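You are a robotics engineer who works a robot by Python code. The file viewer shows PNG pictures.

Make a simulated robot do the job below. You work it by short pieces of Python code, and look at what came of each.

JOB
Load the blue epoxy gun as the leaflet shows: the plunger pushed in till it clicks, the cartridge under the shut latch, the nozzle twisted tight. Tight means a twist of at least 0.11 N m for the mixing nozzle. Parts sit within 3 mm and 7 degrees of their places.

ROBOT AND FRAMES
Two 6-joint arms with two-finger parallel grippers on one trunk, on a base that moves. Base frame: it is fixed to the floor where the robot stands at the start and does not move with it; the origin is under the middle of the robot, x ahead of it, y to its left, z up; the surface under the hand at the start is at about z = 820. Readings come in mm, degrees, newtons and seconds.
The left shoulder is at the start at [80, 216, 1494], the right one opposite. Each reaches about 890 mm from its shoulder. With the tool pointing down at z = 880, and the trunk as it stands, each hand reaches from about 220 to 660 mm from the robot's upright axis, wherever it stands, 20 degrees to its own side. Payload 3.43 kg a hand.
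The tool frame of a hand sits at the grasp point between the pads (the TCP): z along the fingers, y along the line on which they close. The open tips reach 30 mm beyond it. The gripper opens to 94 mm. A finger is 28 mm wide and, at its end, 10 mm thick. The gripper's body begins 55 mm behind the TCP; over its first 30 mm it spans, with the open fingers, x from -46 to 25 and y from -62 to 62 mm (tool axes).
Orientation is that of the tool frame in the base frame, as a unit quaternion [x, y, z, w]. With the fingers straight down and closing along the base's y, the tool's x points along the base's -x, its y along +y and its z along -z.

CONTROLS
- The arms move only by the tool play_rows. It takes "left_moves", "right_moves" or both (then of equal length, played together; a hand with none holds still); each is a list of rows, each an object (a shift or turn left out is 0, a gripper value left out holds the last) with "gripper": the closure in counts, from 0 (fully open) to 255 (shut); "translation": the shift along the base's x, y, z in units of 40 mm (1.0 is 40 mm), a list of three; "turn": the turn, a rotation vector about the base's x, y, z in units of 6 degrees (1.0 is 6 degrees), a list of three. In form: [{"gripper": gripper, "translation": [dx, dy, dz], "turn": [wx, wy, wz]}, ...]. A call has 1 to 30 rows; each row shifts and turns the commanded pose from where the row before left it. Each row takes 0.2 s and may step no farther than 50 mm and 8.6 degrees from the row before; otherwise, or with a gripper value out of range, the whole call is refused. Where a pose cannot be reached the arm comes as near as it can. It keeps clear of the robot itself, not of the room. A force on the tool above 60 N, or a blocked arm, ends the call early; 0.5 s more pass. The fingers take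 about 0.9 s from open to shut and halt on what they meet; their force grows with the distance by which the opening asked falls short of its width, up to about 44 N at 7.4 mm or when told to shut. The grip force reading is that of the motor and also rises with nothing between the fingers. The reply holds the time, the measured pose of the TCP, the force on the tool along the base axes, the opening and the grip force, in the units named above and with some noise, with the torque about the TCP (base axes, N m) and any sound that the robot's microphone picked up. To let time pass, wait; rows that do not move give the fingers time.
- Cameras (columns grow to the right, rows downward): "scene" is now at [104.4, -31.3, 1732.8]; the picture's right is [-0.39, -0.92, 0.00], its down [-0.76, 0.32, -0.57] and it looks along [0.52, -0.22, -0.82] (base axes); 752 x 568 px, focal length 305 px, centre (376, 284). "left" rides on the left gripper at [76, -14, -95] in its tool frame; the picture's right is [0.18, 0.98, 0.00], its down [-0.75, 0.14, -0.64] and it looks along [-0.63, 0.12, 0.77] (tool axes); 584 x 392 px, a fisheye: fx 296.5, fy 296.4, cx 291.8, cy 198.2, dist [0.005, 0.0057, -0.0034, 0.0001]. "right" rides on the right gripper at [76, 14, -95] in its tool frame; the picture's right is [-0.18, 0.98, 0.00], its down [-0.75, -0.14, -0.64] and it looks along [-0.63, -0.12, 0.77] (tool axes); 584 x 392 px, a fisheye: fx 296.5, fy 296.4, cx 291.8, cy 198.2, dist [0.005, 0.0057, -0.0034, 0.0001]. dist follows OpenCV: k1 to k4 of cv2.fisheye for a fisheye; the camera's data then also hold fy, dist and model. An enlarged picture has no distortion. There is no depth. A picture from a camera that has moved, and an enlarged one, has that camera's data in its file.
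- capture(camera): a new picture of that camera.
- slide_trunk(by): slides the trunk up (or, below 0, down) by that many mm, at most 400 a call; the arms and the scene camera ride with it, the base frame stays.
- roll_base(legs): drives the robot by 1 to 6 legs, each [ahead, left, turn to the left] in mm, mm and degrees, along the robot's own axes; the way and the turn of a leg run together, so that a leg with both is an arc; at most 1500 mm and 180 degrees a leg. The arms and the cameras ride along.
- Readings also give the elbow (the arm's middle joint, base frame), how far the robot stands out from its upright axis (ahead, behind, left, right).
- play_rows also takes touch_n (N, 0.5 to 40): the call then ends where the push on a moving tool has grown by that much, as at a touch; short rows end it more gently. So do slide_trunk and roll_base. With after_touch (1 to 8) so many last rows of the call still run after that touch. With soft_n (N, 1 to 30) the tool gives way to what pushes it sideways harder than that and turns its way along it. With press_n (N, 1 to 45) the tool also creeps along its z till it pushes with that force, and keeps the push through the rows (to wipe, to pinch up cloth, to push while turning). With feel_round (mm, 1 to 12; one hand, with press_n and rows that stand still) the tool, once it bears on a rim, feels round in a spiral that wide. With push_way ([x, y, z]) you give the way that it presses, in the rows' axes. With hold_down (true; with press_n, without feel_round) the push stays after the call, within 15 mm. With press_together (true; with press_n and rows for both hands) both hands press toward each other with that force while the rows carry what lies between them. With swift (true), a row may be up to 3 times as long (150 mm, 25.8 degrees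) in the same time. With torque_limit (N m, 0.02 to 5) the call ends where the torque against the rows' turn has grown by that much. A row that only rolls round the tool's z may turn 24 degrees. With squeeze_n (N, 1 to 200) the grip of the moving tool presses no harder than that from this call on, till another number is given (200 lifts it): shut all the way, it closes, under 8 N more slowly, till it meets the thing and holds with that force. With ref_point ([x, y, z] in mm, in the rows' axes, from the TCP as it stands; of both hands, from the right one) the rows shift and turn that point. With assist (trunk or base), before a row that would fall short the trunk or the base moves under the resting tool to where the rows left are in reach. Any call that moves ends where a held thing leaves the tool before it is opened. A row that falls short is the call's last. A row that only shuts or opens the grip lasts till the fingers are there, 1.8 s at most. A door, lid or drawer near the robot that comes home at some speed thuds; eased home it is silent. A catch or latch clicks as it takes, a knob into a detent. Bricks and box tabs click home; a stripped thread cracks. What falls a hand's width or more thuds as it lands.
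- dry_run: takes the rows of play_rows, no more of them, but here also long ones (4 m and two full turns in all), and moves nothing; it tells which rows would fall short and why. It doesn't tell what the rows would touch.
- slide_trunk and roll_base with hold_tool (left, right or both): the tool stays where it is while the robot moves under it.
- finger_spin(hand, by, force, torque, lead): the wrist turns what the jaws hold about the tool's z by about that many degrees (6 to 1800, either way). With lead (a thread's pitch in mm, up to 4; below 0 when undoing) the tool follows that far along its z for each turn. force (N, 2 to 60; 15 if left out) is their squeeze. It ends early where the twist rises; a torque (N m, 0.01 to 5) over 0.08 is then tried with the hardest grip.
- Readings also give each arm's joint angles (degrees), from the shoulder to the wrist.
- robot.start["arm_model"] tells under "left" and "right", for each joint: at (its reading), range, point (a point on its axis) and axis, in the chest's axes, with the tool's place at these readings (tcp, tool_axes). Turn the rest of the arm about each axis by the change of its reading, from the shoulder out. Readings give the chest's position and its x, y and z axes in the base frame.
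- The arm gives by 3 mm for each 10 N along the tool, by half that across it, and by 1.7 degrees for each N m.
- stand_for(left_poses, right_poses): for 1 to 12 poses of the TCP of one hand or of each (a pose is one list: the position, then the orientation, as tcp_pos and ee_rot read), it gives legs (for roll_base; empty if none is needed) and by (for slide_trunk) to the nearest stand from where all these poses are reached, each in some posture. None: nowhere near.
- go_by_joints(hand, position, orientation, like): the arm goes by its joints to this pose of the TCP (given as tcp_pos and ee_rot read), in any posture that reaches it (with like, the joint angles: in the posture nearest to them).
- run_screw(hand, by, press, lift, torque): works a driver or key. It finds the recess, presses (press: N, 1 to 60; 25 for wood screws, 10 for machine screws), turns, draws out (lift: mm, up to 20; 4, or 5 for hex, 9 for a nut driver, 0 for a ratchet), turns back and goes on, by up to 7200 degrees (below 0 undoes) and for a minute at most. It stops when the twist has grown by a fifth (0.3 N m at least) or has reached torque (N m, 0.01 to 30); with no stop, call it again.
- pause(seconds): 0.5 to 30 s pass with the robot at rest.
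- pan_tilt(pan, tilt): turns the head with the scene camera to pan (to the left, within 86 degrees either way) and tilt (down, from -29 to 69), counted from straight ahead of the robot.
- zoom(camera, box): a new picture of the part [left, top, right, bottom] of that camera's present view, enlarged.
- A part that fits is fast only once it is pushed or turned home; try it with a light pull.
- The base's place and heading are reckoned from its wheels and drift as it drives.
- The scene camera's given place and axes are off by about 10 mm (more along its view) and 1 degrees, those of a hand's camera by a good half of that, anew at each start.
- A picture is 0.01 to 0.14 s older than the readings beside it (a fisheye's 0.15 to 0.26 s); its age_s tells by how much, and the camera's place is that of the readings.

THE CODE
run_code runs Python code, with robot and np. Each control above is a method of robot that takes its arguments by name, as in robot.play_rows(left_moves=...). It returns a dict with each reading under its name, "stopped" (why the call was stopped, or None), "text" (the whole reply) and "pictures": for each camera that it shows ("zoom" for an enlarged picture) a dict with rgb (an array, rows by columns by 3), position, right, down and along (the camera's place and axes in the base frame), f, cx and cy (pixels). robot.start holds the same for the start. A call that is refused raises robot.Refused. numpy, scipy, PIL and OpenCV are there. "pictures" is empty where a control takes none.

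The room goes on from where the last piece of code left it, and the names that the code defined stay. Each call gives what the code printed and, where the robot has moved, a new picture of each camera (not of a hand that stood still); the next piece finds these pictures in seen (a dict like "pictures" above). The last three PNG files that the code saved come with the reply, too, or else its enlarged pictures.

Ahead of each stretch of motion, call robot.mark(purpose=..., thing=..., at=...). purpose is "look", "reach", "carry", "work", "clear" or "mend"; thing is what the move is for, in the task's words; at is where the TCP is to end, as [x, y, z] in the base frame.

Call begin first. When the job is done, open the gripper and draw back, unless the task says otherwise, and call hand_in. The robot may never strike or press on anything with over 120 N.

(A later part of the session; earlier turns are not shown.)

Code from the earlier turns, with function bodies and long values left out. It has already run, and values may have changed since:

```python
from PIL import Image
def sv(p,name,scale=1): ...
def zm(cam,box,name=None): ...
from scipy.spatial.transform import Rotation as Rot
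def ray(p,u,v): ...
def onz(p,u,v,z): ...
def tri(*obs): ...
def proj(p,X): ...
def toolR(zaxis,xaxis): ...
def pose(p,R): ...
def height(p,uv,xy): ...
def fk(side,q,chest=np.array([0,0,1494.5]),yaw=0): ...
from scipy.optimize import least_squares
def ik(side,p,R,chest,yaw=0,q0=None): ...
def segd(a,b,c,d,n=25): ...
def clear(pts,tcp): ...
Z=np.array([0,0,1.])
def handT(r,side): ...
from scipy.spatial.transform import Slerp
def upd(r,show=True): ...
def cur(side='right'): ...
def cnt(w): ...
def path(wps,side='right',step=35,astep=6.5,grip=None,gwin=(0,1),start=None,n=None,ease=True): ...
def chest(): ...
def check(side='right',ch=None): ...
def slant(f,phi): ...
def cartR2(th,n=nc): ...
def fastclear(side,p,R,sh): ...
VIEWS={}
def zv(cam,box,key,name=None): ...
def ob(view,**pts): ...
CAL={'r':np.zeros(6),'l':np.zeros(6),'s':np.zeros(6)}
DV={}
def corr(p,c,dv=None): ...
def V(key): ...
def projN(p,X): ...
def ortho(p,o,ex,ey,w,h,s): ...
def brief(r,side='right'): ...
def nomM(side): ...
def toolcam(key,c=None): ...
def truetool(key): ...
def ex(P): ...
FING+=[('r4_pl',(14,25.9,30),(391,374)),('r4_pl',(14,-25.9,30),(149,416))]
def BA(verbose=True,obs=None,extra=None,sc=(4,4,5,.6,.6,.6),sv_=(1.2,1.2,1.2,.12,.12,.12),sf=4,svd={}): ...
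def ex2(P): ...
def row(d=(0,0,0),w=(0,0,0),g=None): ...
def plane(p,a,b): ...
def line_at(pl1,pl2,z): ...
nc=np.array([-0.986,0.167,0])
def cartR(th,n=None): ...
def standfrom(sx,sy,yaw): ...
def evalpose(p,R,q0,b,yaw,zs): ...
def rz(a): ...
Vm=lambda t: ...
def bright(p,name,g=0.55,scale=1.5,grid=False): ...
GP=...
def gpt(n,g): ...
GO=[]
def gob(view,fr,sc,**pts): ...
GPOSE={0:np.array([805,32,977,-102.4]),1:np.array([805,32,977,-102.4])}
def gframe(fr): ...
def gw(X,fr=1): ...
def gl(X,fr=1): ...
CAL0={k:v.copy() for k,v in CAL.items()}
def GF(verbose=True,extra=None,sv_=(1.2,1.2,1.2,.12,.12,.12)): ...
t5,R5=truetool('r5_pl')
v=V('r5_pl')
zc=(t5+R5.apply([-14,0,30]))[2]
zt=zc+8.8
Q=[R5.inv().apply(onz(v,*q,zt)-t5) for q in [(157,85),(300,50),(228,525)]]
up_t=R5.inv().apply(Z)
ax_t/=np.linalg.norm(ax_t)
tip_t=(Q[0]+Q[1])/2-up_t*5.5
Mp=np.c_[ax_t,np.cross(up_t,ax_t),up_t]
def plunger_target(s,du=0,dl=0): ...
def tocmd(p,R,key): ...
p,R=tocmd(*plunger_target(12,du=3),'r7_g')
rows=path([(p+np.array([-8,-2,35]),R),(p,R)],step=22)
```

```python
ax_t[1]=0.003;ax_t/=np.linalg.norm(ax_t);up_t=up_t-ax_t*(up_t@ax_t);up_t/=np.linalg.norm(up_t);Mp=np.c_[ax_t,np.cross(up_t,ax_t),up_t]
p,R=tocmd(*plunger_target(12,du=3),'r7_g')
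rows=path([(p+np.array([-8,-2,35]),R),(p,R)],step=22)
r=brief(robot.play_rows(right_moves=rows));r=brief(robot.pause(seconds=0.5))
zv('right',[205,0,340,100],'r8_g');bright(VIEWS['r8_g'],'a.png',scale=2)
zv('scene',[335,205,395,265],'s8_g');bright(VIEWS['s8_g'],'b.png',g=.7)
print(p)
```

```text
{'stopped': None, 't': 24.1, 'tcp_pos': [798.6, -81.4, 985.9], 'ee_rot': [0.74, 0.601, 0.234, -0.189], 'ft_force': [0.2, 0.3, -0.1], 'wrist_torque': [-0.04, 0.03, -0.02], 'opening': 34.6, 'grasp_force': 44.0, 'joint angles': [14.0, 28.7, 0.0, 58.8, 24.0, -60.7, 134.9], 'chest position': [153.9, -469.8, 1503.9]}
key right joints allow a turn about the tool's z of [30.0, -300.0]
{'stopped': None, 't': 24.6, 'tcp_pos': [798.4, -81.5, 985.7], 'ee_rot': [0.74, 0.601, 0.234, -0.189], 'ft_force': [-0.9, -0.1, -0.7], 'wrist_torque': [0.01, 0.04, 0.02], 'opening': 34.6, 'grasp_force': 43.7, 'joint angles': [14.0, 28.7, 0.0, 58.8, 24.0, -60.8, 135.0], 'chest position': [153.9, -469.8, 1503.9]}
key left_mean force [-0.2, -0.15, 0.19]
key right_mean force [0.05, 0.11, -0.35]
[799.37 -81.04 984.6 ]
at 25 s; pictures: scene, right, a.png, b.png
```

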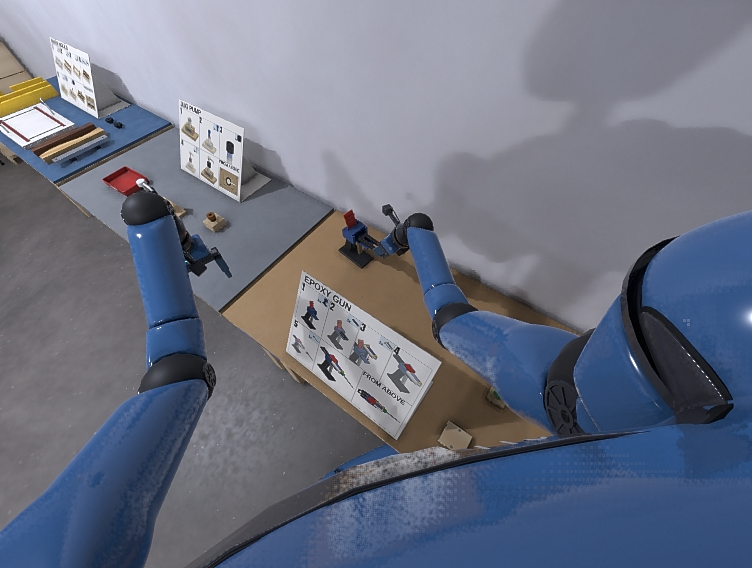

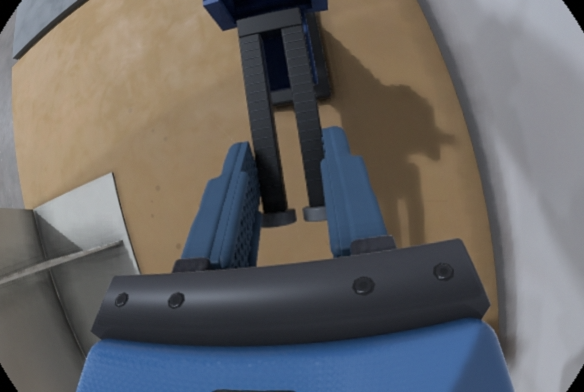

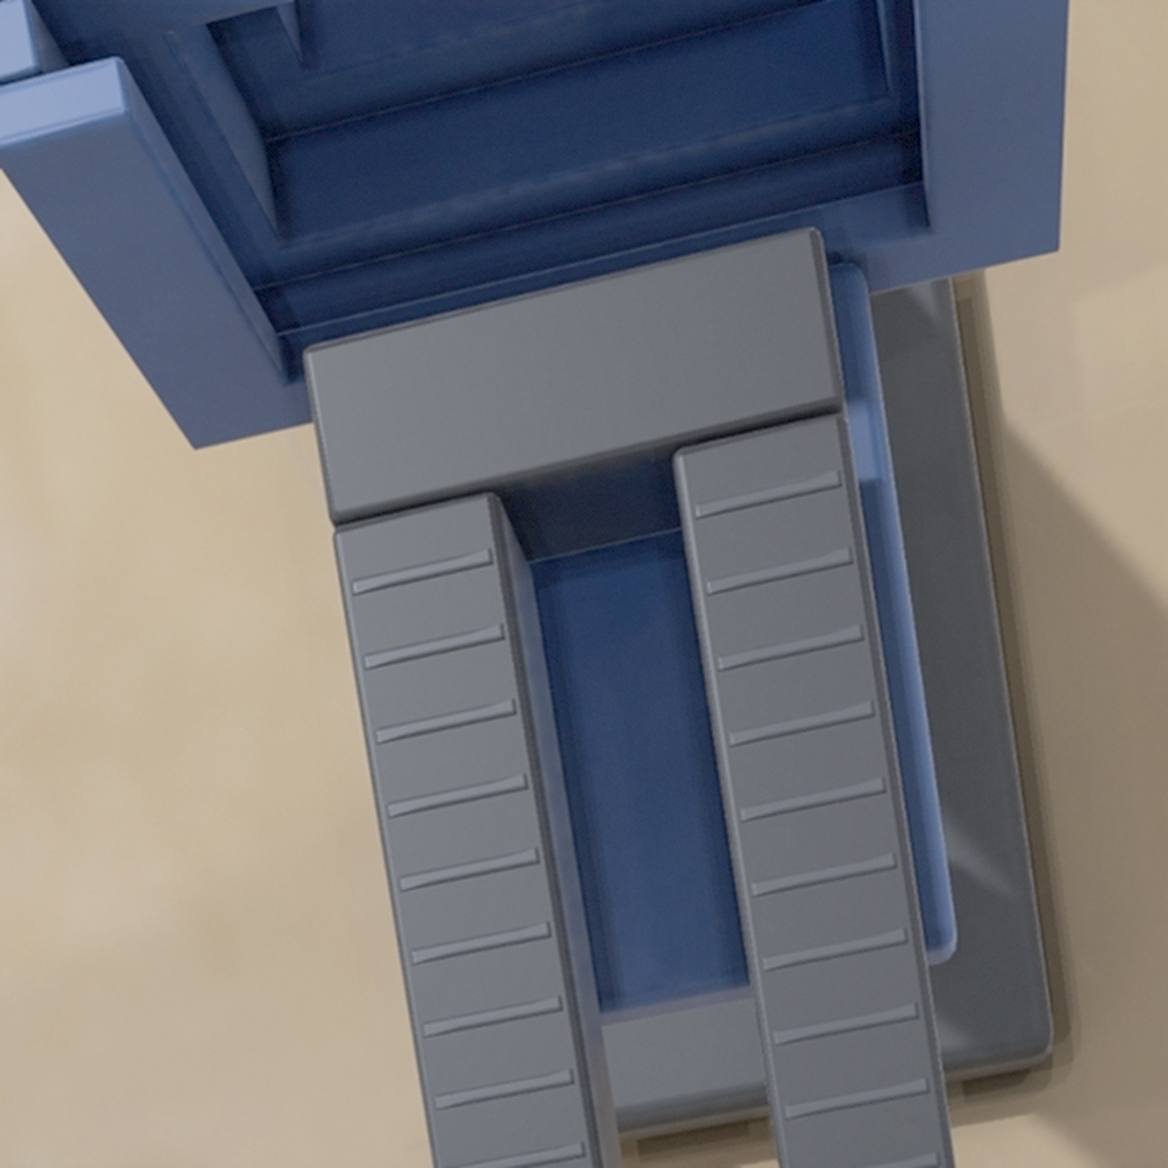

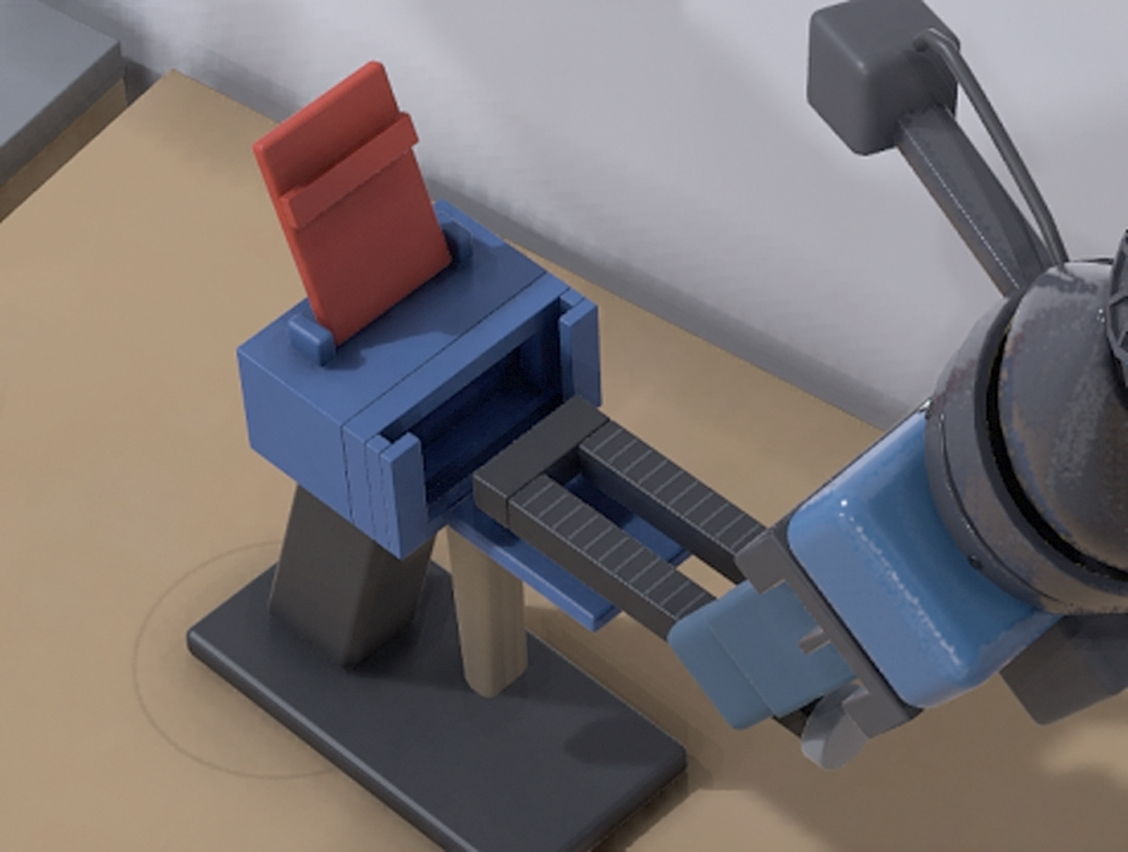

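```python
GP.update(hq=28.5,wc=18,hc=23)
_gpt=gpt
def gpt(n,g):
    k,S=n[:-1],(-1 if n[-1]=='n' else 1)
    if k=='pb':return(-g['t2'],S*g['wp'],-g['hq'])
    if k=='pr':return(-g['t3'],S*g['wp'],-g['hq'])
    if k=='cb':return(-g['t3'],S*g['wc'],-g['hc'])
    return _gpt(n,g)
gob('r8_g',1,2,l0n=(129,112),l1n=(119,58),b0n=(195,448),b0f=(1059,250),u0n=(288,385),u0f=(930,226),s0f=(862,266),s1f=(957,958),ptn=(165,33),pbn=(277,240),pbf=(889,95),prn=(268,142),cbn=(303,68))
gob('s8_g',1,1.5,t4n=(238,351),t3n=(343,427),t0n=(392,458),t0f=(598,308),b0n=(402,558),b4n=(250,445),t3f=(546,270),t4f=(440,200),Lan=(256,147),Laf=(378,63),s1n=(596,620),Brn=(187,634),Bff=(687,757),l0n=(420,440),l0f=(571,327))
GF()
t8,R8=truetool('r8_g')
print('tip',gl(t8+R8.apply(tip_t)),'axis',gframe(1)[1].T@R8.apply(ax_t),'up',gframe(1)[1].T@R8.apply(up_t))
h=lambda u,v,s:((u+.5)/s-.5,(v+.5)/s-.5)
for a_,b_ in (((304,349),(475,472)),((818,228),(578,397))):
    X,e=tri((V('r8_g'),*h(*a_,2)),(V('s8_g'),*h(*b_,1.5)));print(gl(X),e)
```

```text
cost 63.4 {'W': 34.5, 'H': 34.5, 't1': 3.5, 't2': 8.7, 't3': 16.4, 't4': 53.2, 'wl': 25.2, 'ws': 30.6, 'hu': 29.0, 'sw': 19.6, 'hs': 30.9, 'sl': 51.1, 'wp': 23.4, 'hp': 5.8, 'bw': 31.7, 'bf': 30.8, 'br': 97.5, 'hb': 144.8, 'la': 54.9, 'lu': 53.5, 'lw': 19.5, 'hq': 27.2, 'wc': 18.3, 'hc': 21.6}
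{0: array([ 815.29,   38.65,  970.39, -101.23]), 1: array([ 820.83,   27.  ,  970.3 , -101.73])}
{'r': array([ 2.89, -0.16, -0.62,  0.55, -0.74, -0.41]), 'l': array([-2.77,  0.31,  8.44, -0.87,  0.61, -0.47]), 's': array([-3.34,  5.19,  7.39, -0.92, -0.6 , -0.21])}
l0_g [-0.04  0.05 -0.3   0.02 -0.01 -0.  ] {'t4n': 1.2, 'b4n': 0.5, 't3n': 0.2, 'b3n': 1.5, 't2n': 0.9, 'b2n': 0.2, 't1n': 1.3, 'b1n': 0.7, 't0n': 0.6, 'b0n': 0.4, 't0f': 0.6, 't1f': 0.6, 't2f': 0.2, 't3f': 0.7, 'l0n': 0.8, 'l0f': 1.2, 's1n': 1.7, 's1f': 0.0, 'Lan': 2.3, 'Laf': 0.9, 'Bfn': 1.6, 'Brn': 0.7, 'Bff': 0.8, 'Brf': 0.4}
l3_g [ 0.04 -0.05  0.18 -0.   -0.01  0.  ] {'t4n': 0.4, 't3n': 0.3, 'b4n': 0.4, 'b3n': 0.9, 's1n': 2.8, 's1f': 1.3, 'b0n': 0.3, 't0f': 1.0}
l7_g [ 0.31  0.28 -0.23  0.01 -0.01  0.03] {'t4n': 1.4, 'b4n': 1.8, 'Bff': 2.1}
r7_g [ 0.37 -0.07  0.07 -0.03 -0.03  0.08] {'t4n': 0.6, 't4f': 0.5, 't3n': 1.3, 't3f': 0.5, 't2n': 1.1, 't2f': 1.0, 't1n': 0.4, 't1f': 0.5, 't0n': 0.6, 't0f': 0.5, 'l0n': 1.1, 'l0f': 1.4, 'l1n': 1.0, 'l1f': 1.0, 'sen': 0.9, 'sef': 1.1, 'b0n': 0.9, 'b0f': 0.7, 'u0n': 0.1, 'u0f': 1.4, 's0n': 1.5, 's0f': 2.7, 's1n': 2.6, 's1f': 1.6, 'ptn': 1.3, 'ptf': 1.2, 'Bfn': 5.2}
r8_g [-0.42 -0.22  0.26  0.06  0.11 -0.05] {'l0n': 1.0, 'l1n': 0.8, 'b0n': 0.4, 'b0f': 1.1, 'u0n': 2.5, 'u0f': 2.3, 's0f': 1.6, 's1f': 3.0, 'ptn': 1.7, 'pbn': 2.5, 'pbf': 0.8, 'prn': 3.0, 'cbn': 0.0}
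s7_g [-0.03 -0.01 -0.02  0.    0.   -0.  ] {'Brn': 1.4, 'Bfn': 1.1, 'Bff': 1.4, 'Lan': 0.9, 'Laf': 2.2, 'b4n': 0.7, 'b0n': 0.3}
s8_g [-0.23  0.02  0.05  0.01 -0.03 -0.01] {'t4n': 1.6, 't3n': 0.7, 't0n': 2.3, 't0f': 2.1, 'b0n': 0.3, 'b4n': 1.4, 't3f': 1.8, 't4f': 1.5, 'Lan': 1.0, 'Laf': 0.5, 's1n': 3.2, 'Brn': 0.8, 'Bff': 1.9, 'l0n': 0.1, 'l0f': 1.5}
tip [ 11.35  -0.41 -13.78] axis [1. 0. 0.] up [-0.  0.  1.]
[ 10.91 -18.29  -8.59] [0.0, 0.0]
[ 10.37  16.86 -10.24] [0.3, 0.3]
at 25 s; pictures: none, as the robot has not moved
```

```python
v=V('r8_g');ztop=(t8+R8.apply(tip_t+5.5*up_t))[2]
Xt=onz(v,*h(494,493,2),ztop);print(gl(Xt))
Xi=onz(v,*h(333,526,2),ztop);print(gl(Xi))
for th_ in (9,10,11,12):print(th_,proj(v,Xt-Z*th_)*2+.5)
vs_=V('s8_g');Xs=onz(vs_,*h(509,497,1.5),ztop-1);print(gl(Xs))
for th_ in (9,10,11,12):print(th_,proj(vs_,Xs-Z*th_)*1.5+.25)
zv('scene',[351,225,371,245],'s8_m');bright(VIEWS['s8_m'],'a.png',g=.45)
zv('right',[160,0,380,160],'r8_w');bright(VIEWS['r8_w'],'b.png',scale=2)
```

```text
[22.99 -6.86 -8.28]
[ 22.78 -18.09  -8.28]
9 [524.64 560.73]
10 [527.82 567.76]
11 [530.96 574.71]
12 [534.07 581.56]
[ 21.91 -17.95  -9.28]
9 [510.77 522.4 ]
10 [510.97 525.2 ]
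11 [511.16 528.  ]
12 [511.36 530.79]
at 25 s; pictures: a.png, b.png
```

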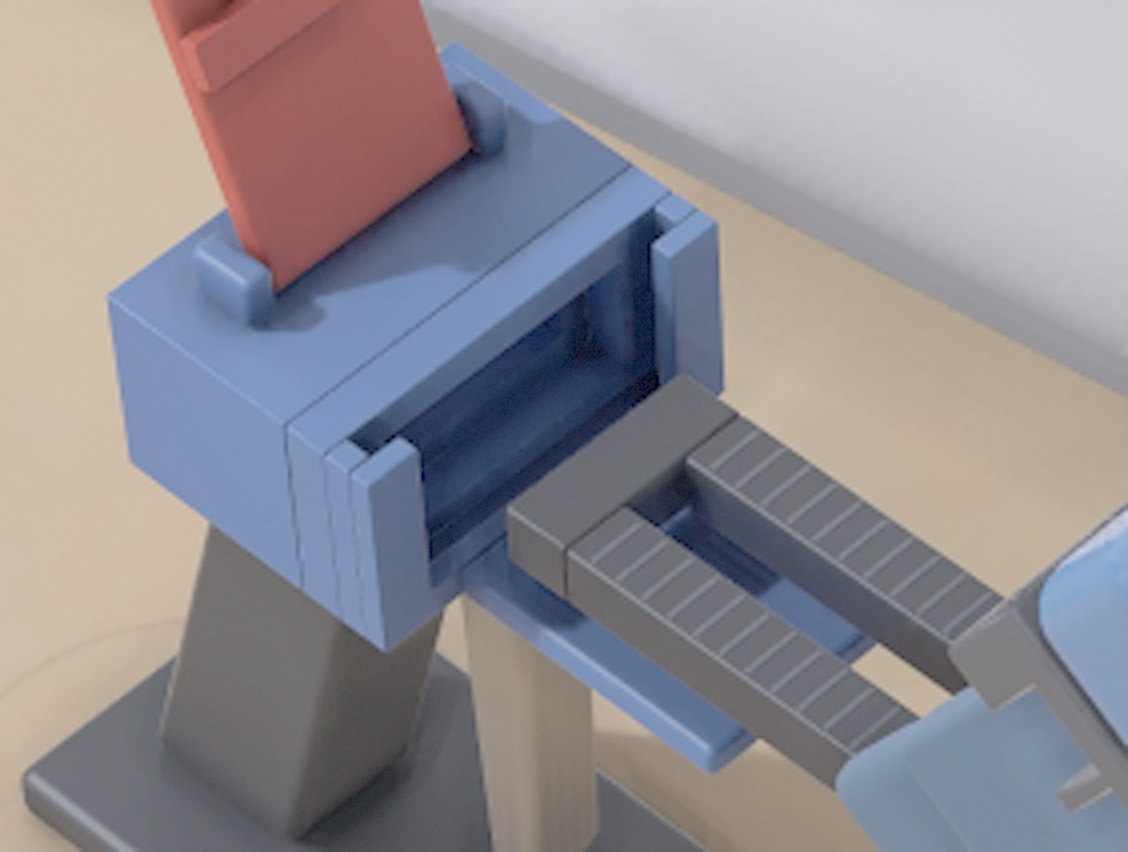

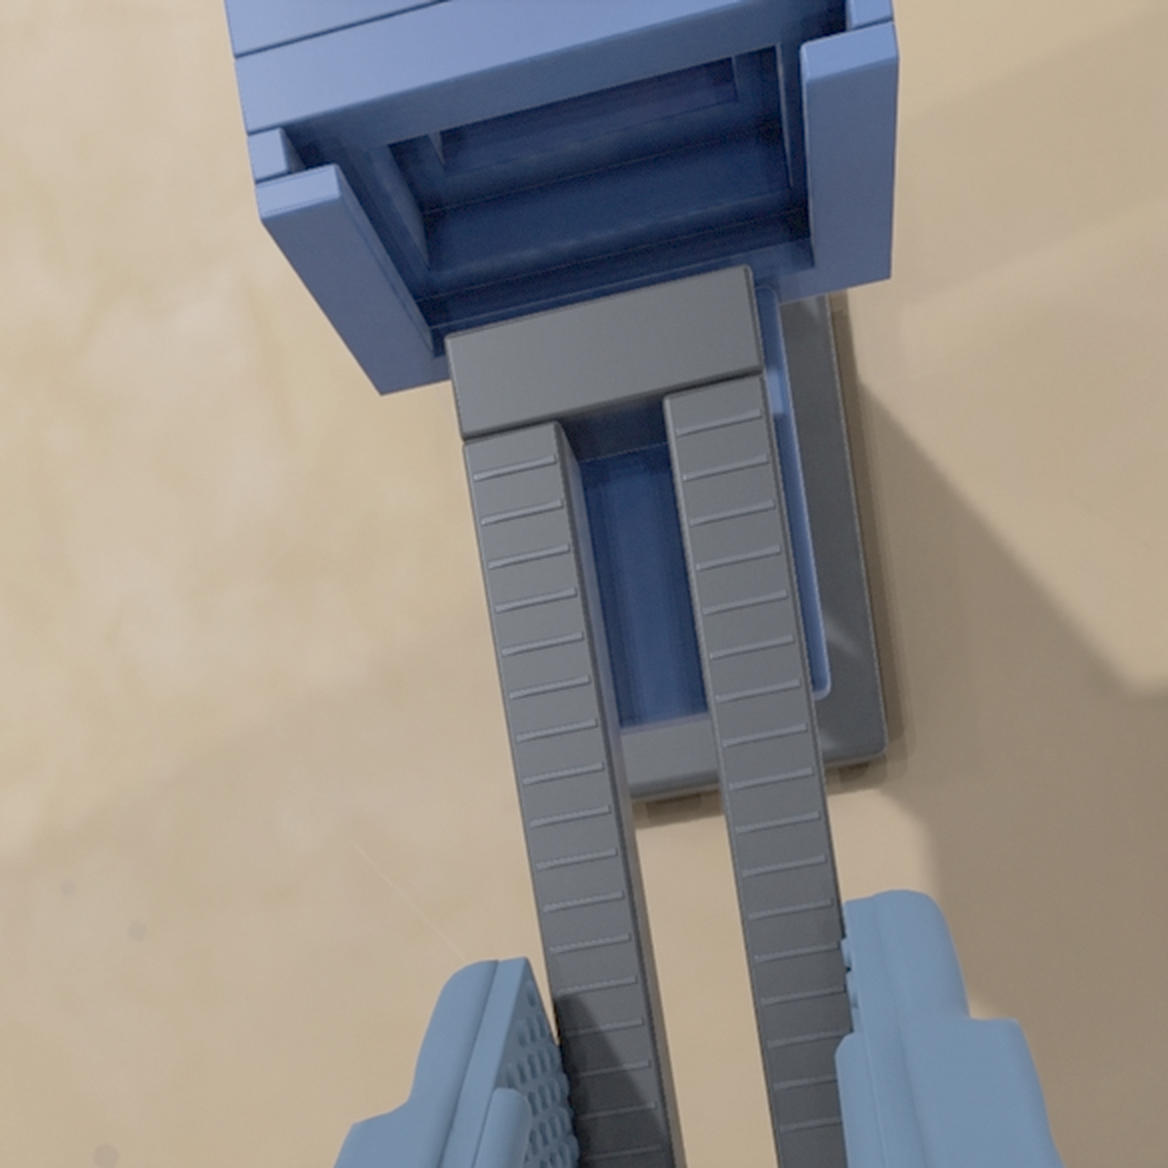

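```python
def gd(a=0,l=0,u=0): return gframe(1)[1]@np.array([a,l,u],float)
robot.mark(purpose='work',thing='plunger',at=[float(v) for v in cur()[0]+gd(-74,0,-3)])
rows=[row(gd(-4,0.3,-1.5)),row(gd(-5,0.2,-1.3)),row(gd(-5)),row(gd(-5)),row(gd(-4)),row(gd(-2))]+[row(gd(-1.2))]*6+[row(gd(-2))]*2
r=brief(robot.play_rows(right_moves=rows,touch_n=4))
r=brief(robot.pause(seconds=0.5))
print(gframe(1)[1].T@np.array(r['right_mean force']),gframe(1)[1].T@(cur()[0]-VIEWS['r8_g']['hand'][0]))
zv('right',[180,0,360,130],'r9_g');bright(VIEWS['r9_g'],'a.png',scale=1.5)
zv('scene',[335,205,395,265],'s9_g');bright(VIEWS['s9_g'],'b.png',g=.7)
```

```text
{'stopped': None, 't': 27.8, 'tcp_pos': [807.1, -44.9, 983.4], 'ee_rot': [0.74, 0.601, 0.236, -0.19], 'ft_force': [0.9, -2.2, -0.7], 'wrist_torque': [0.06, -0.03, 0.01], 'opening': 34.6, 'grasp_force': 43.6, 'joint angles': [11.7, 35.9, 0.0, 45.8, 24.5, -54.5, 134.4], 'chest position': [153.6, -470.0, 1503.9]}
key right joints allow a turn about the tool's z of [30.0, -300.0]
{'stopped': None, 't': 28.3, 'tcp_pos': [807.1, -45.0, 983.3], 'ee_rot': [0.74, 0.601, 0.236, -0.19], 'ft_force': [-1.2, -0.7, 0.9], 'wrist_torque': [0.04, 0.02, 0.04], 'opening': 34.6, 'grasp_force': 44.7, 'joint angles': [11.7, 35.9, 0.0, 45.7, 24.6, -54.4, 134.4], 'chest position': [153.6, -470.1, 1503.9]}
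key left_mean force [0.0, 0.47, -0.18]
key right_mean force [-0.52, -0.41, 0.63]
[ 0.51 -0.43  0.63] [-37.51   1.1   -2.4 ]
at 28 s; pictures: scene, right, a.png, b.png
```

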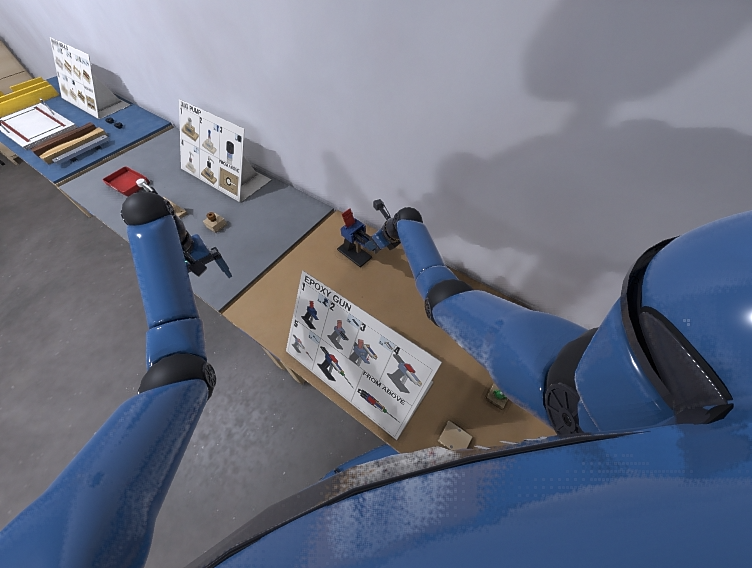

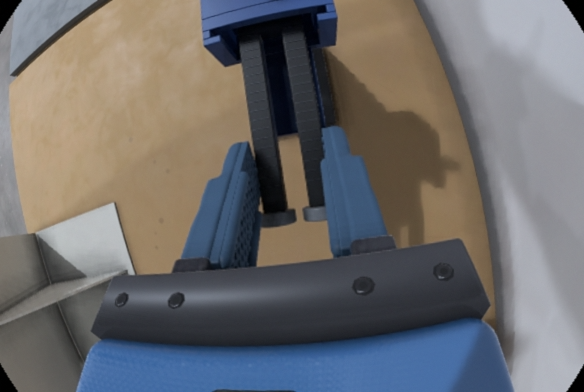

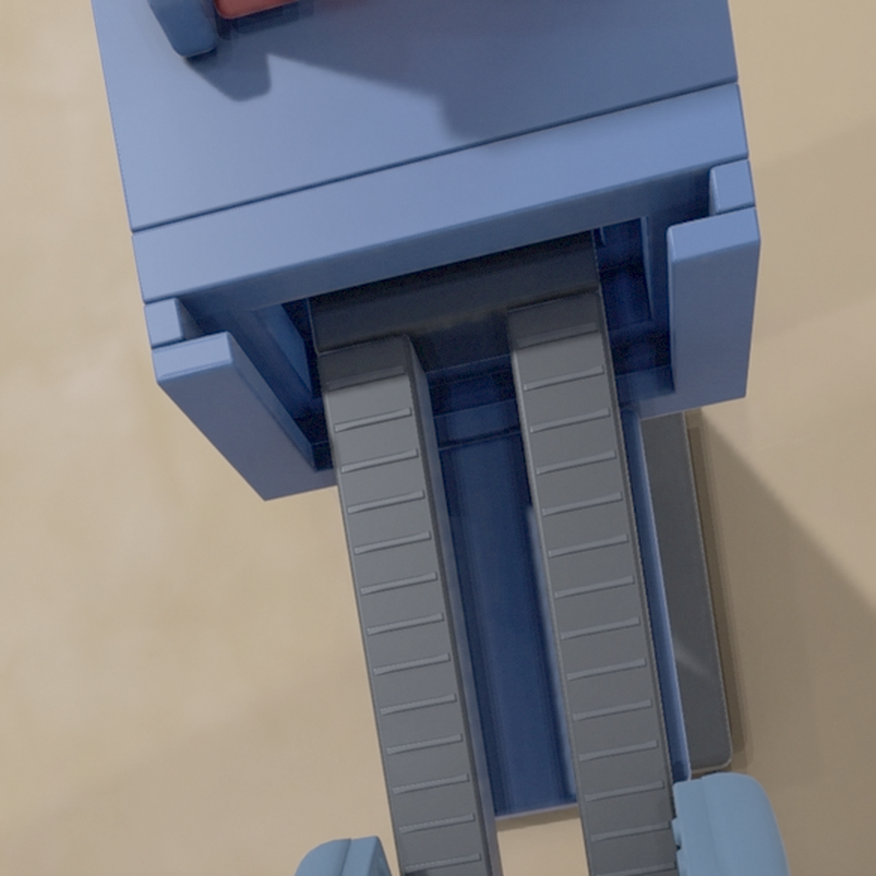

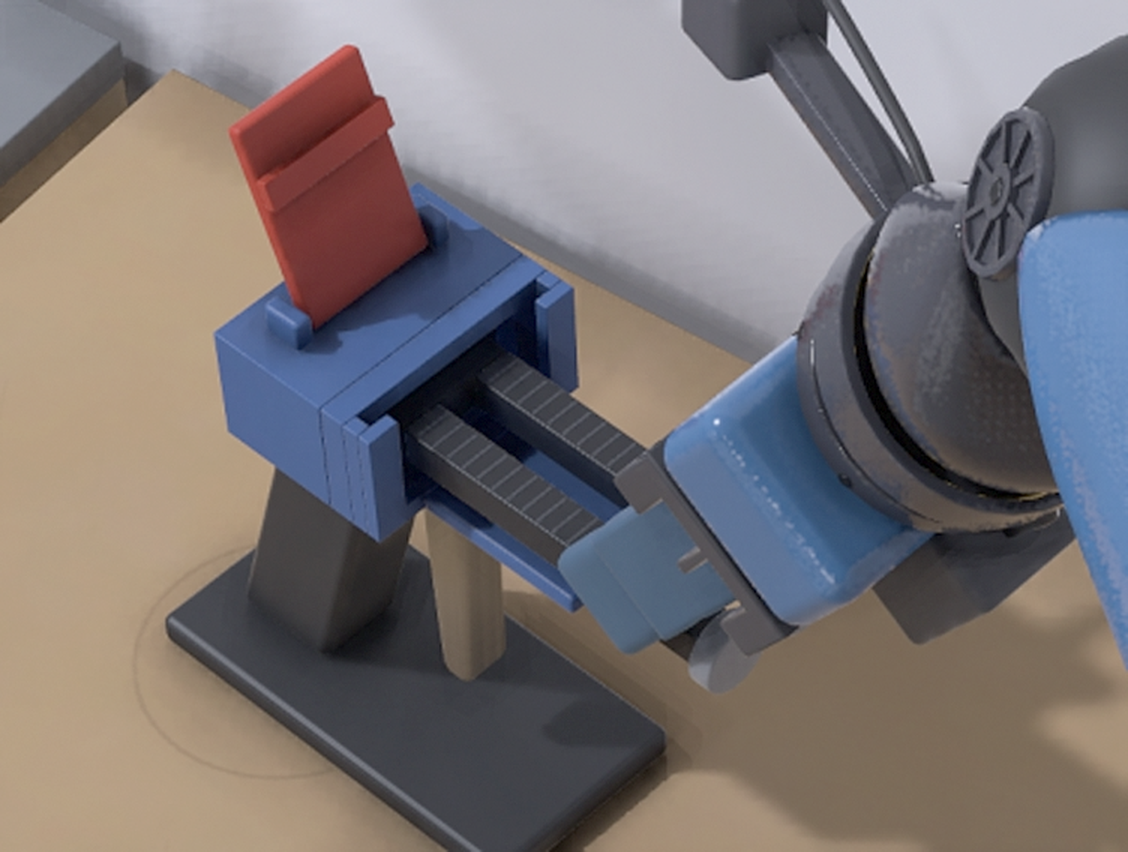

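```python
def fitpose(fr,obs,init,free6=False,sdv=(.8,.8,.8,.1,.1,.1)):
    GPOSE[fr]=np.array(init,float);st=sorted({o[0].split('_')[0] for o in obs});z0=GPOSE[fr][2]
    def res(x):
        GPOSE[fr]=x[:4]
        for i,s in enumerate(st):DV[s]=x[4+6*i:10+6*i]
        return np.concatenate([(proj(V(v),gw(gpt(k,GP),fr))-uv)/(2.5 if k[0] in'BLs' else 1.) for v,k,uv in obs]+[x[4:]/np.tile(sdv,len(st)),[(x[2]-z0)/.7]])
    s=least_squares(res,np.r_[GPOSE[fr],np.zeros(6*len(st))]);res(s.x)
    print('pose',GPOSE[fr],'cost',round(s.cost,1),{k:DV[k] for k in st})
    print([(v,k,round(float(np.linalg.norm(proj(V(v),gw(gpt(k,GP),fr))-uv)),1)) for v,k,uv in obs])
def O(view,sc,**pts): return [(view,k,(np.array(uv,float)+.5)/sc-.5) for k,uv in pts.items()]
o9=O('r9_g',1.5,t3n=(132,232),t3f=(739,82),t2n=(145,305),t2f=(750,159),t1n=(152,349),t1f=(756,207),t0n=(158,383),t0f=(760,238),l0n=(233,365),l0f=(671,259),b0n=(265,500),b0f=(746,397),ptn=(251,311),ptf=(648,215))+O('s9_g',1.5,t4n=(215,335),t3n=(320,410),t0n=(369,441),t0f=(575,290),b0n=(379,541),b4n=(228,429),Brn=(165,620),Bff=(666,740))
fitpose(2,o9,GPOSE[1]);print('moved',gl(GPOSE[2][:3]))
t9,R9=truetool('r9_g');print('tip',gl(t9+R9.apply(tip_t+.5*up_t),2),gframe(2)[1].T@R9.apply(ax_t),gframe(2)[1].T@R9.apply(up_t))
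for a_,b_ in (((321,353),(410,430)),((601,290),(505,354))):
    X,e=tri((V('r9_g'),*h(*a_,1.5)),(V('s9_g'),*h(*b_,1.5)));print(gl(X,2),e)
def onplane(view,uv,sc,fr,axis,val):
    o,d=ray(V(view),*h(*uv,sc));og,M=gframe(fr);o=M.T@(o-og);d=M.T@d;return o+d*(val-o[axis])/d[axis]
print('handle foot',[onplane('s8_g',q,1.5,1,2,-GP['hb']) for q in [(270,610),(347,666),(415,622)]])
print('handle l0',[onplane('l0_g',q,2,0,1,-13) for q in [(773,314),(892,350),(690,465),(827,510)]])
print('handle l7',[onplane('l7_g',q,1,1,1,-13) for q in [(113,457),(149,499),(258,478),(275,508)]])
print('handle s8',[onplane('s8_g',q,1.5,1,1,-13) for q in [(270,610),(298,485),(347,666),(372,540)]])
print('trigger l7',[onplane('l7_g',q,1,1,1,-7) for q in [(80,420),(95,436),(172,416),(179,428)]])
print('trigger s8',[onplane('s8_g',q,1.5,1,1,-7) for q in [(447,530),(465,680),(490,697),(487,570)]])
zv('left',[0,55,25,100],'l9_g');bright(VIEWS['l9_g'],'a.png',scale=1.5)
```

```text
pose [ 823.83   34.75  970.33 -101.42] cost 20.3 {'r9': array([-0.21,  0.02, -0.03, -0.  ,  0.04, -0.03]), 's9': array([ 0.21, -0.02, -0.  , -0.03, -0.08,  0.01])}
[('r9_g', 't3n', 1.5), ('r9_g', 't3f', 0.5), ('r9_g', 't2n', 1.3), ('r9_g', 't2f', 1.8), ('r9_g', 't1n', 0.8), ('r9_g', 't1f', 0.3), ('r9_g', 't0n', 1.4), ('r9_g', 't0f', 1.6), ('r9_g', 'l0n', 1.2), ('r9_g', 'l0f', 2.0), ('r9_g', 'b0n', 0.5), ('r9_g', 'b0f', 0.2), ('r9_g', 'ptn', 2.5), ('r9_g', 'ptf', 0.8), ('s9_g', 't4n', 1.6), ('s9_g', 't3n', 0.9), ('s9_g', 't0n', 2.0), ('s9_g', 't0f', 2.0), ('s9_g', 'b0n', 0.3), ('s9_g', 'b4n', 1.4), ('s9_g', 'Brn', 0.7), ('s9_g', 'Bff', 1.7)]
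moved [-8.2   1.37  0.03]
tip [-16.71  -0.3  -16.35] [ 1. -0. -0.] [0. 0. 1.]
[ -5.01 -17.56 -11.82] [0.5, 0.5]
[ -6.63  17.09 -14.  ] [0.1, 0.1]
handle foot [array([ -87.36,   -9.96, -144.84]), array([ -57.67,   -9.32, -144.84]), array([ -55.29,   14.14, -144.84])]
handle l0 [array([ -53.42,  -13.  , -138.96]), array([ -84.57,  -13.  , -142.01]), array([-32.7 , -13.  , -67.73]), array([-63.61, -13.  , -68.  ])]
handle l7 [array([-28.22, -13.  , -51.36]), array([-57.76, -13.  , -49.58]), array([ -56.16,  -13.  , -144.25]), array([ -84.52,  -13.  , -139.96])]
handle s8 [array([ -83.36,  -13.  , -139.02]), array([-64.09, -13.  , -74.2 ]), array([ -53.06,  -13.  , -137.8 ]), array([-36.7 , -13.  , -74.22])]
trigger l7 [array([ -5.53,  -7.  , -56.23]), array([-15.3 ,  -7.  , -56.32]), array([  -4.16,   -7.  , -115.68]), array([ -12.64,   -7.  , -113.96])]
trigger s8 [array([-14.17,  -7.  , -57.95]), array([ -12.27,   -7.  , -115.22]), array([  -2.97,   -7.  , -114.44]), array([ -0.28,  -7.  , -62.2 ])]
at 28 s; pictures: a.png
```

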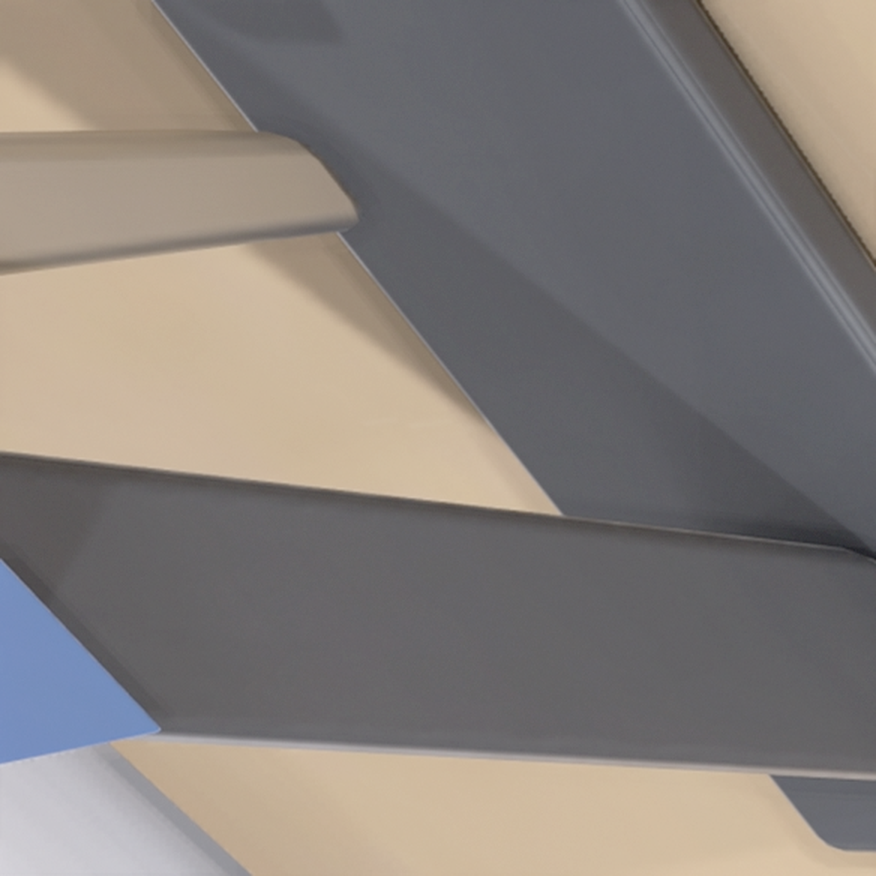

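```python
def f01(X): return gw(gl(X,0),1)
E1=f01([526,27,1089.]);E2=f01([499,-394,1089.]);EB1=f01([363,40,822.]);EB2=f01([351,-385,822.])
CB=f01([708,-519.5,820.]);NB=f01([602,-572,832.]);print(E1,E2,CB,NB)
def clear(pts,tcp):
    segs=[(pts[1],pts[3]),(pts[3],pts[4]),(pts[4],pts[5]),(pts[5],tcp)]
    return min(min(segd(a,b,E1+s*(EB1-E1),E2+s*(EB2-E2)) for a,b in segs) for s in np.linspace(0,1,10))
FR=2
def gR(fr=None):return Rot.from_matrix(gframe(FR if fr is None else fr)[1])
def gslant(phi):
    a=np.radians(phi);return toolR([-np.sin(a),0,-np.cos(a)],[-np.cos(a),0,np.sin(a)])
sa=np.radians(16.8);hu=np.array([np.sin(sa),0,np.cos(sa)]);hn=np.array([np.cos(sa),0,-np.sin(sa)])
def lgrip(p=25,uc=-92,up=1):
    a=np.radians(p);z=np.array([0,1,0])*np.cos(a)-hu*np.sin(a);x=(hu*np.cos(a)+np.array([0,1,0])*np.sin(a))*up
    c=np.array([-43+(uc+50.5)*np.tan(sa),0,uc]);return c-z*20,toolR(z,x)
def W(p,R,fr=None):return gw(p,FR if fr is None else fr),gR(fr)*R
Lp,LR=W(*lgrip());print(Lp,LR.as_matrix())
def best(side,p,R,b,yaw,z,seeds):
    out=[]
    for q0 in seeds:
        q,e,pts=ik(side,p,R,np.array([b[0],b[1],z]),yaw,q0);out.append((e,q,pts))
        if e<.5:break
    e,q,pts=min(out,key=lambda o:o[0]);return e,q,pts
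LS=[[10,30,0,40,50,-40,130],[10,30,0,40,-50,-40,-130],[10,30,0,40,120,-40,60],[10,30,0,40,-120,-40,-60]]
RS=[[-10,50,0,40,30,-70,100],[20,50,0,40,0,-80,0]]
T={'plg':W(np.array([110,0,13]),gslant(35)),'push':W(np.array([17,0,4]),gslant(35)),'cpick':(CB+Z*70+nc*5,cartR(50)),'npick':(NB+Z*78,toolR(-Z,[-1,0,0])),
   'cart':W(np.array([60,0,-10]),gslant(50)),'latch':W(np.array([-32,0,62]),gslant(50))}
for b,yaw in (((180,-200),5),((180,-170),5),((180,-200),12),((180,-220),0),((165,-185),3)):
  for z in (1480,1440,1400):
    e,q,pts=best('left',Lp,LR,b,yaw,z,LS);out=[f'L e{e:.0f} c{clear(pts,Lp):.0f} {q.round(0)[[0,3,4,5,6]]}']
    for k,(p,R) in T.items():
        e,q,pts=best('right',p,R,b,yaw,z,RS);out.append(f'{k}:e{e:.0f} c{clear(pts,p):.0f}')
    print(b,yaw,z,' '.join(out))
```

```text
[ 531.44   17.88 1088.91] [ 500.76 -402.87 1088.91] [ 708.66 -530.19  819.91] [ 602.2  -581.76  831.91]
[816.58  90.37 886.42] [[ 0.36 -0.19  0.91]
 [-0.34 -0.94 -0.06]
 [ 0.87 -0.29 -0.4 ]]
(180, -200) 5 1480 L e0 c53 [  7.  50.  92. -14.  63.] plg:e0 c92 push:e7 c173 cpick:e0 c72 npick:e0 c109 cart:e0 c110 latch:e4 c187
(180, -200) 5 1440 L e0 c50 [  7.  64.  58. -17.  99.] plg:e0 c58 push:e0 c129 cpick:e0 c69 npick:e0 c103 cart:e0 c64 latch:e0 c134
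(180, -200) 5 1400 L e0 c48 [  7.  75.  40. -22. 117.] plg:e0 c25 push:e0 c85 cpick:e0 c67 npick:e0 c97 cart:e0 c25 latch:e0 c93
(180, -170) 5 1480 L e0 c64 [  2.  52.  93. -10.  64.] plg:e0 c82 push:e0 c152 cpick:e0 c61 npick:e0 c97 cart:e0 c92 latch:e0 c152
(180, -170) 5 1440 L e0 c61 [  2.  65.  49. -14. 109.] plg:e0 c49 push:e0 c104 cpick:e0 c57 npick:e0 c90 cart:e0 c51 latch:e0 c111
(180, -170) 5 1400 L e0 c59 [  2.  76.  31. -20. 127.] plg:e0 c17 push:e0 c65 cpick:e0 c55 npick:e0 c83 cart:e0 c14 latch:e0 c73
(180, -200) 12 1480 L e0 c59 [ -2.  41. 107. -13.  48.] plg:e0 c75 push:e0 c134 cpick:e0 c63 npick:e0 c96 cart:e0 c81 latch:e0 c139
(180, -200) 12 1440 L e0 c56 [ -2.  57.  62. -14.  95.] plg:e0 c41 push:e0 c93 cpick:e0 c60 npick:e0 c90 cart:e0 c42 latch:e0 c100
(180, -200) 12 1400 L e0 c52 [ -2.  69.  40. -20. 118.] plg:e0 c8 push:e0 c55 cpick:e0 c58 npick:e0 c83 cart:e0 c5 latch:e0 c62
(180, -220) 0 1480 L e0 c42 [ 16.  54.  87. -18.  67.] plg:e0 c117 push:e30 c164 cpick:e0 c83 npick:e0 c125 cart:e13 c137 latch:e27 c179
(180, -220) 0 1440 L e0 c37 [ 16.  67.  61. -21.  94.] plg:e0 c81 push:e14 c157 cpick:e0 c82 npick:e0 c120 cart:e0 c102 latch:e12 c171
(180, -220) 0 1400 L e0 c35 [ 16.  77.  46. -26. 110.] plg:e0 c47 push:e1 c152 cpick:e0 c81 npick:e0 c115 cart:e0 c53 latch:e0 c161
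(165, -185) 3 1480 L e0 c59 [  7.  49.  96. -12.  60.] plg:e0 c103 push:e17 c166 cpick:e0 c70 npick:e0 c110 cart:e4 c138 latch:e13 c180
(165, -185) 3 1440 L e0 c55 [  7.  63.  56. -15. 101.] plg:e0 c68 push:e2 c160 cpick:e0 c67 npick:e0 c104 cart:e0 c78 latch:e0 c162
(165, -185) 3 1400 L e0 c53 [  7.  74.  37. -21. 121.] plg:e0 c35 push:e0 c102 cpick:e0 c66 npick:e0 c97 cart:e0 c36 latch:e0 c110
at 28 s; pictures: none, as the robot has not moved
```

```python
BD=(178,-178);YD=4
def sim(side,wps,start,q0,b=BD,yaw=YD,z=1472,step=35):
    path(wps,start=start,step=step);pp,rr=path.last;q=q0;out=[]
    for i in range(len(pp)):
        q,e,pts=ik(side,pp[i],rr[i],np.array([b[0],b[1],z]),yaw,q);out.append((round(e),round(clear(pts,pp[i])),int(q[5]),int(q[6])))
    print(out);return q
e,q,pts=best('left',Lp,LR,BD,YD,1472,LS);print('L',e,q.round(0),clear(pts,Lp),pts[3]);qL=q
for k,(p,R) in T.items():
    e,q,pts=best('right',p,R,BD,YD,1472,RS);print(k,round(e),q.round(0),round(clear(pts,p)),pts[3].round(0))
pc,Rc=T['cpick'];e,qc,_=best('right',pc,Rc,BD,YD,1472,RS);pg,Rg=T['cart'];sl=Slerp([0,1],Rot.concatenate([Rc,Rg]))
for w1,w2 in (((30,-15,120),(800,-330,1060)),((50,-15,170),(820,-330,1090))):
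    sim('right',[(pc+np.array(w1),sl(.1)),(np.array(w2),sl(.55)),(pg+Z*60,Rg)],(pc,Rc),qc)
def gunpose(dx,dy,dz,beta,gamma):
    o,M=gframe(FR);R=rz(gamma)*Rot.from_matrix(M)*Rot.from_euler('y',-beta,degrees=True);c=np.array([-55,0,-92.])
    return o+M@c+np.array([dx,dy,dz])-R.apply(c),R
for par in ((0,0,150,0,0),(0,0,200,0,0),(0,0,40,25,0),(0,0,60,35,0),(-30,0,80,25,-10),(0,0,30,45,0)):
    o,R=gunpose(*par);lp,lr=lgrip();p=o+R.apply(lp);e,q,pts=best('left',p,R*lr,BD,YD,1490,[qL]+LS);s=f'{par} L e{e:.0f} c{clear(pts,p):.0f} {q.round(0)}'
    for a_ in (157,190):
        p=o+R.apply([a_,0,-17]);e,q,pts=best('right',p,R*gslant(90),BD,YD,1490,RS);s+=f' R e{e:.0f} c{clear(pts,p):.0f} {q.round(0)}'
    print(s)
```

```text
L 3.65442689308204e-13 [  5.  12.   0.  55.  81. -12.  75.] 60.16853015203902 [ 353.89   60.04 1125.72]
plg 0 [-17.  33.   0.  58.  30. -72. 118.] 82 [ 483. -305. 1187.]
push 0 [-25.  55.   0.  12.  35. -49. 111.] 171 [ 552. -233. 1297.]
cpick 0 [ 26.  -4.   0.  90.  11. -47. -17.] 65 [ 282. -391. 1108.]
npick 0 [ 35.   4.   0.  93.  -0. -97. -31.] 100 [ 327. -419. 1113.]
cart 0 [-18.  38.   0.  37.  51. -55. 100.] 93 [ 506. -291. 1210.]
latch 0 [-26.  51.   0.  25.  49. -50. 108.] 161 [ 538. -236. 1274.]
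[(0, 65, -46, -16), (0, 67, -50, -15), (0, 73, -57, -12), (0, 77, -66, -8), (0, 80, -74, -4), (0, 80, -79, 0), (0, 77, -84, 6), (0, 72, -89, 14), (0, 68, -93, 22), (0, 65, -96, 30), (0, 63, -99, 38), (0, 64, -100, 47), (0, 67, -101, 55), (0, 70, -101, 63), (0, 72, -100, 70), (0, 73, -98, 77), (0, 75, -96, 83), (0, 76, -93, 90), (0, 77, -89, 95), (0, 79, -84, 101), (0, 80, -78, 106), (0, 83, -72, 109), (0, 85, -67, 112), (0, 87, -64, 112)]
[(0, 65, -46, -16), (0, 66, -50, -15), (0, 72, -57, -13), (0, 75, -66, -9), (0, 80, -73, -6), (0, 83, -80, -3), (0, 83, -84, -1), (0, 83, -88, 4), (0, 82, -92, 11), (0, 80, -96, 18), (0, 78, -99, 26), (0, 76, -101, 34), (0, 77, -102, 42), (0, 79, -103, 50), (0, 83, -103, 58), (0, 85, -103, 66), (0, 86, -102, 73), (0, 87, -100, 79), (0, 87, -97, 86), (0, 87, -94, 92), (0, 87, -90, 97), (0, 86, -84, 102), (0, 86, -79, 106), (0, 86, -72, 110), (0, 86, -67, 112), (0, 87, -64, 112)]
(0, 0, 150, 0, 0) L e0 c72 [  5.   6.   0.  89.  23. -31. 136.] R e0 c46 [ -4.  22.   0.  63.  92. -71.  85.] R e0 c39 [ -0.  20.   0.  66.  91. -74.  86.]
(0, 0, 200, 0, 0) L e0 c87 [  5.   6.   0.  97.  18. -39. 142.] R e0 c55 [ -4.  21.   0.  73.  88. -71.  95.] R e0 c50 [ -0.  19.   0.  76.  89. -74.  96.]
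(0, 0, 40, 25, 0) L e0 c89 [ 10.  13.   0.  59.  71. -28. 107.] R e0 c74 [-11.  26.   0.  67.  61. -67. 105.] R e0 c69 [ -8.  24.   0.  73.  61. -72. 107.]
(0, 0, 60, 35, 0) L e0 c99 [ 12.  13.   0.  62.  70. -35. 118.] R e0 c106 [-16.  31.   0.  73.  47. -74. 120.] R e0 c102 [-14.  29.   0.  79.  47. -79. 122.]
(-30, 0, 80, 25, -10) L e0 c113 [ 15.   9.   0.  72.  64. -45. 112.] R e0 c56 [-17.  13.   0.  94.  49. -63. 127.] R e0 c61 [-14.  11.   0. 100.  50. -67. 128.]
(0, 0, 30, 45, 0) L e0 c107 [ 14.  18.   0.  47.  85. -38. 108.] R e0 c132 [-21.  37.   0.  65.  36. -75. 125.] R e0 c127 [-19.  35.   0.  73.  36. -81. 127.]
at 28 s; pictures: none, as the robot has not moved
```

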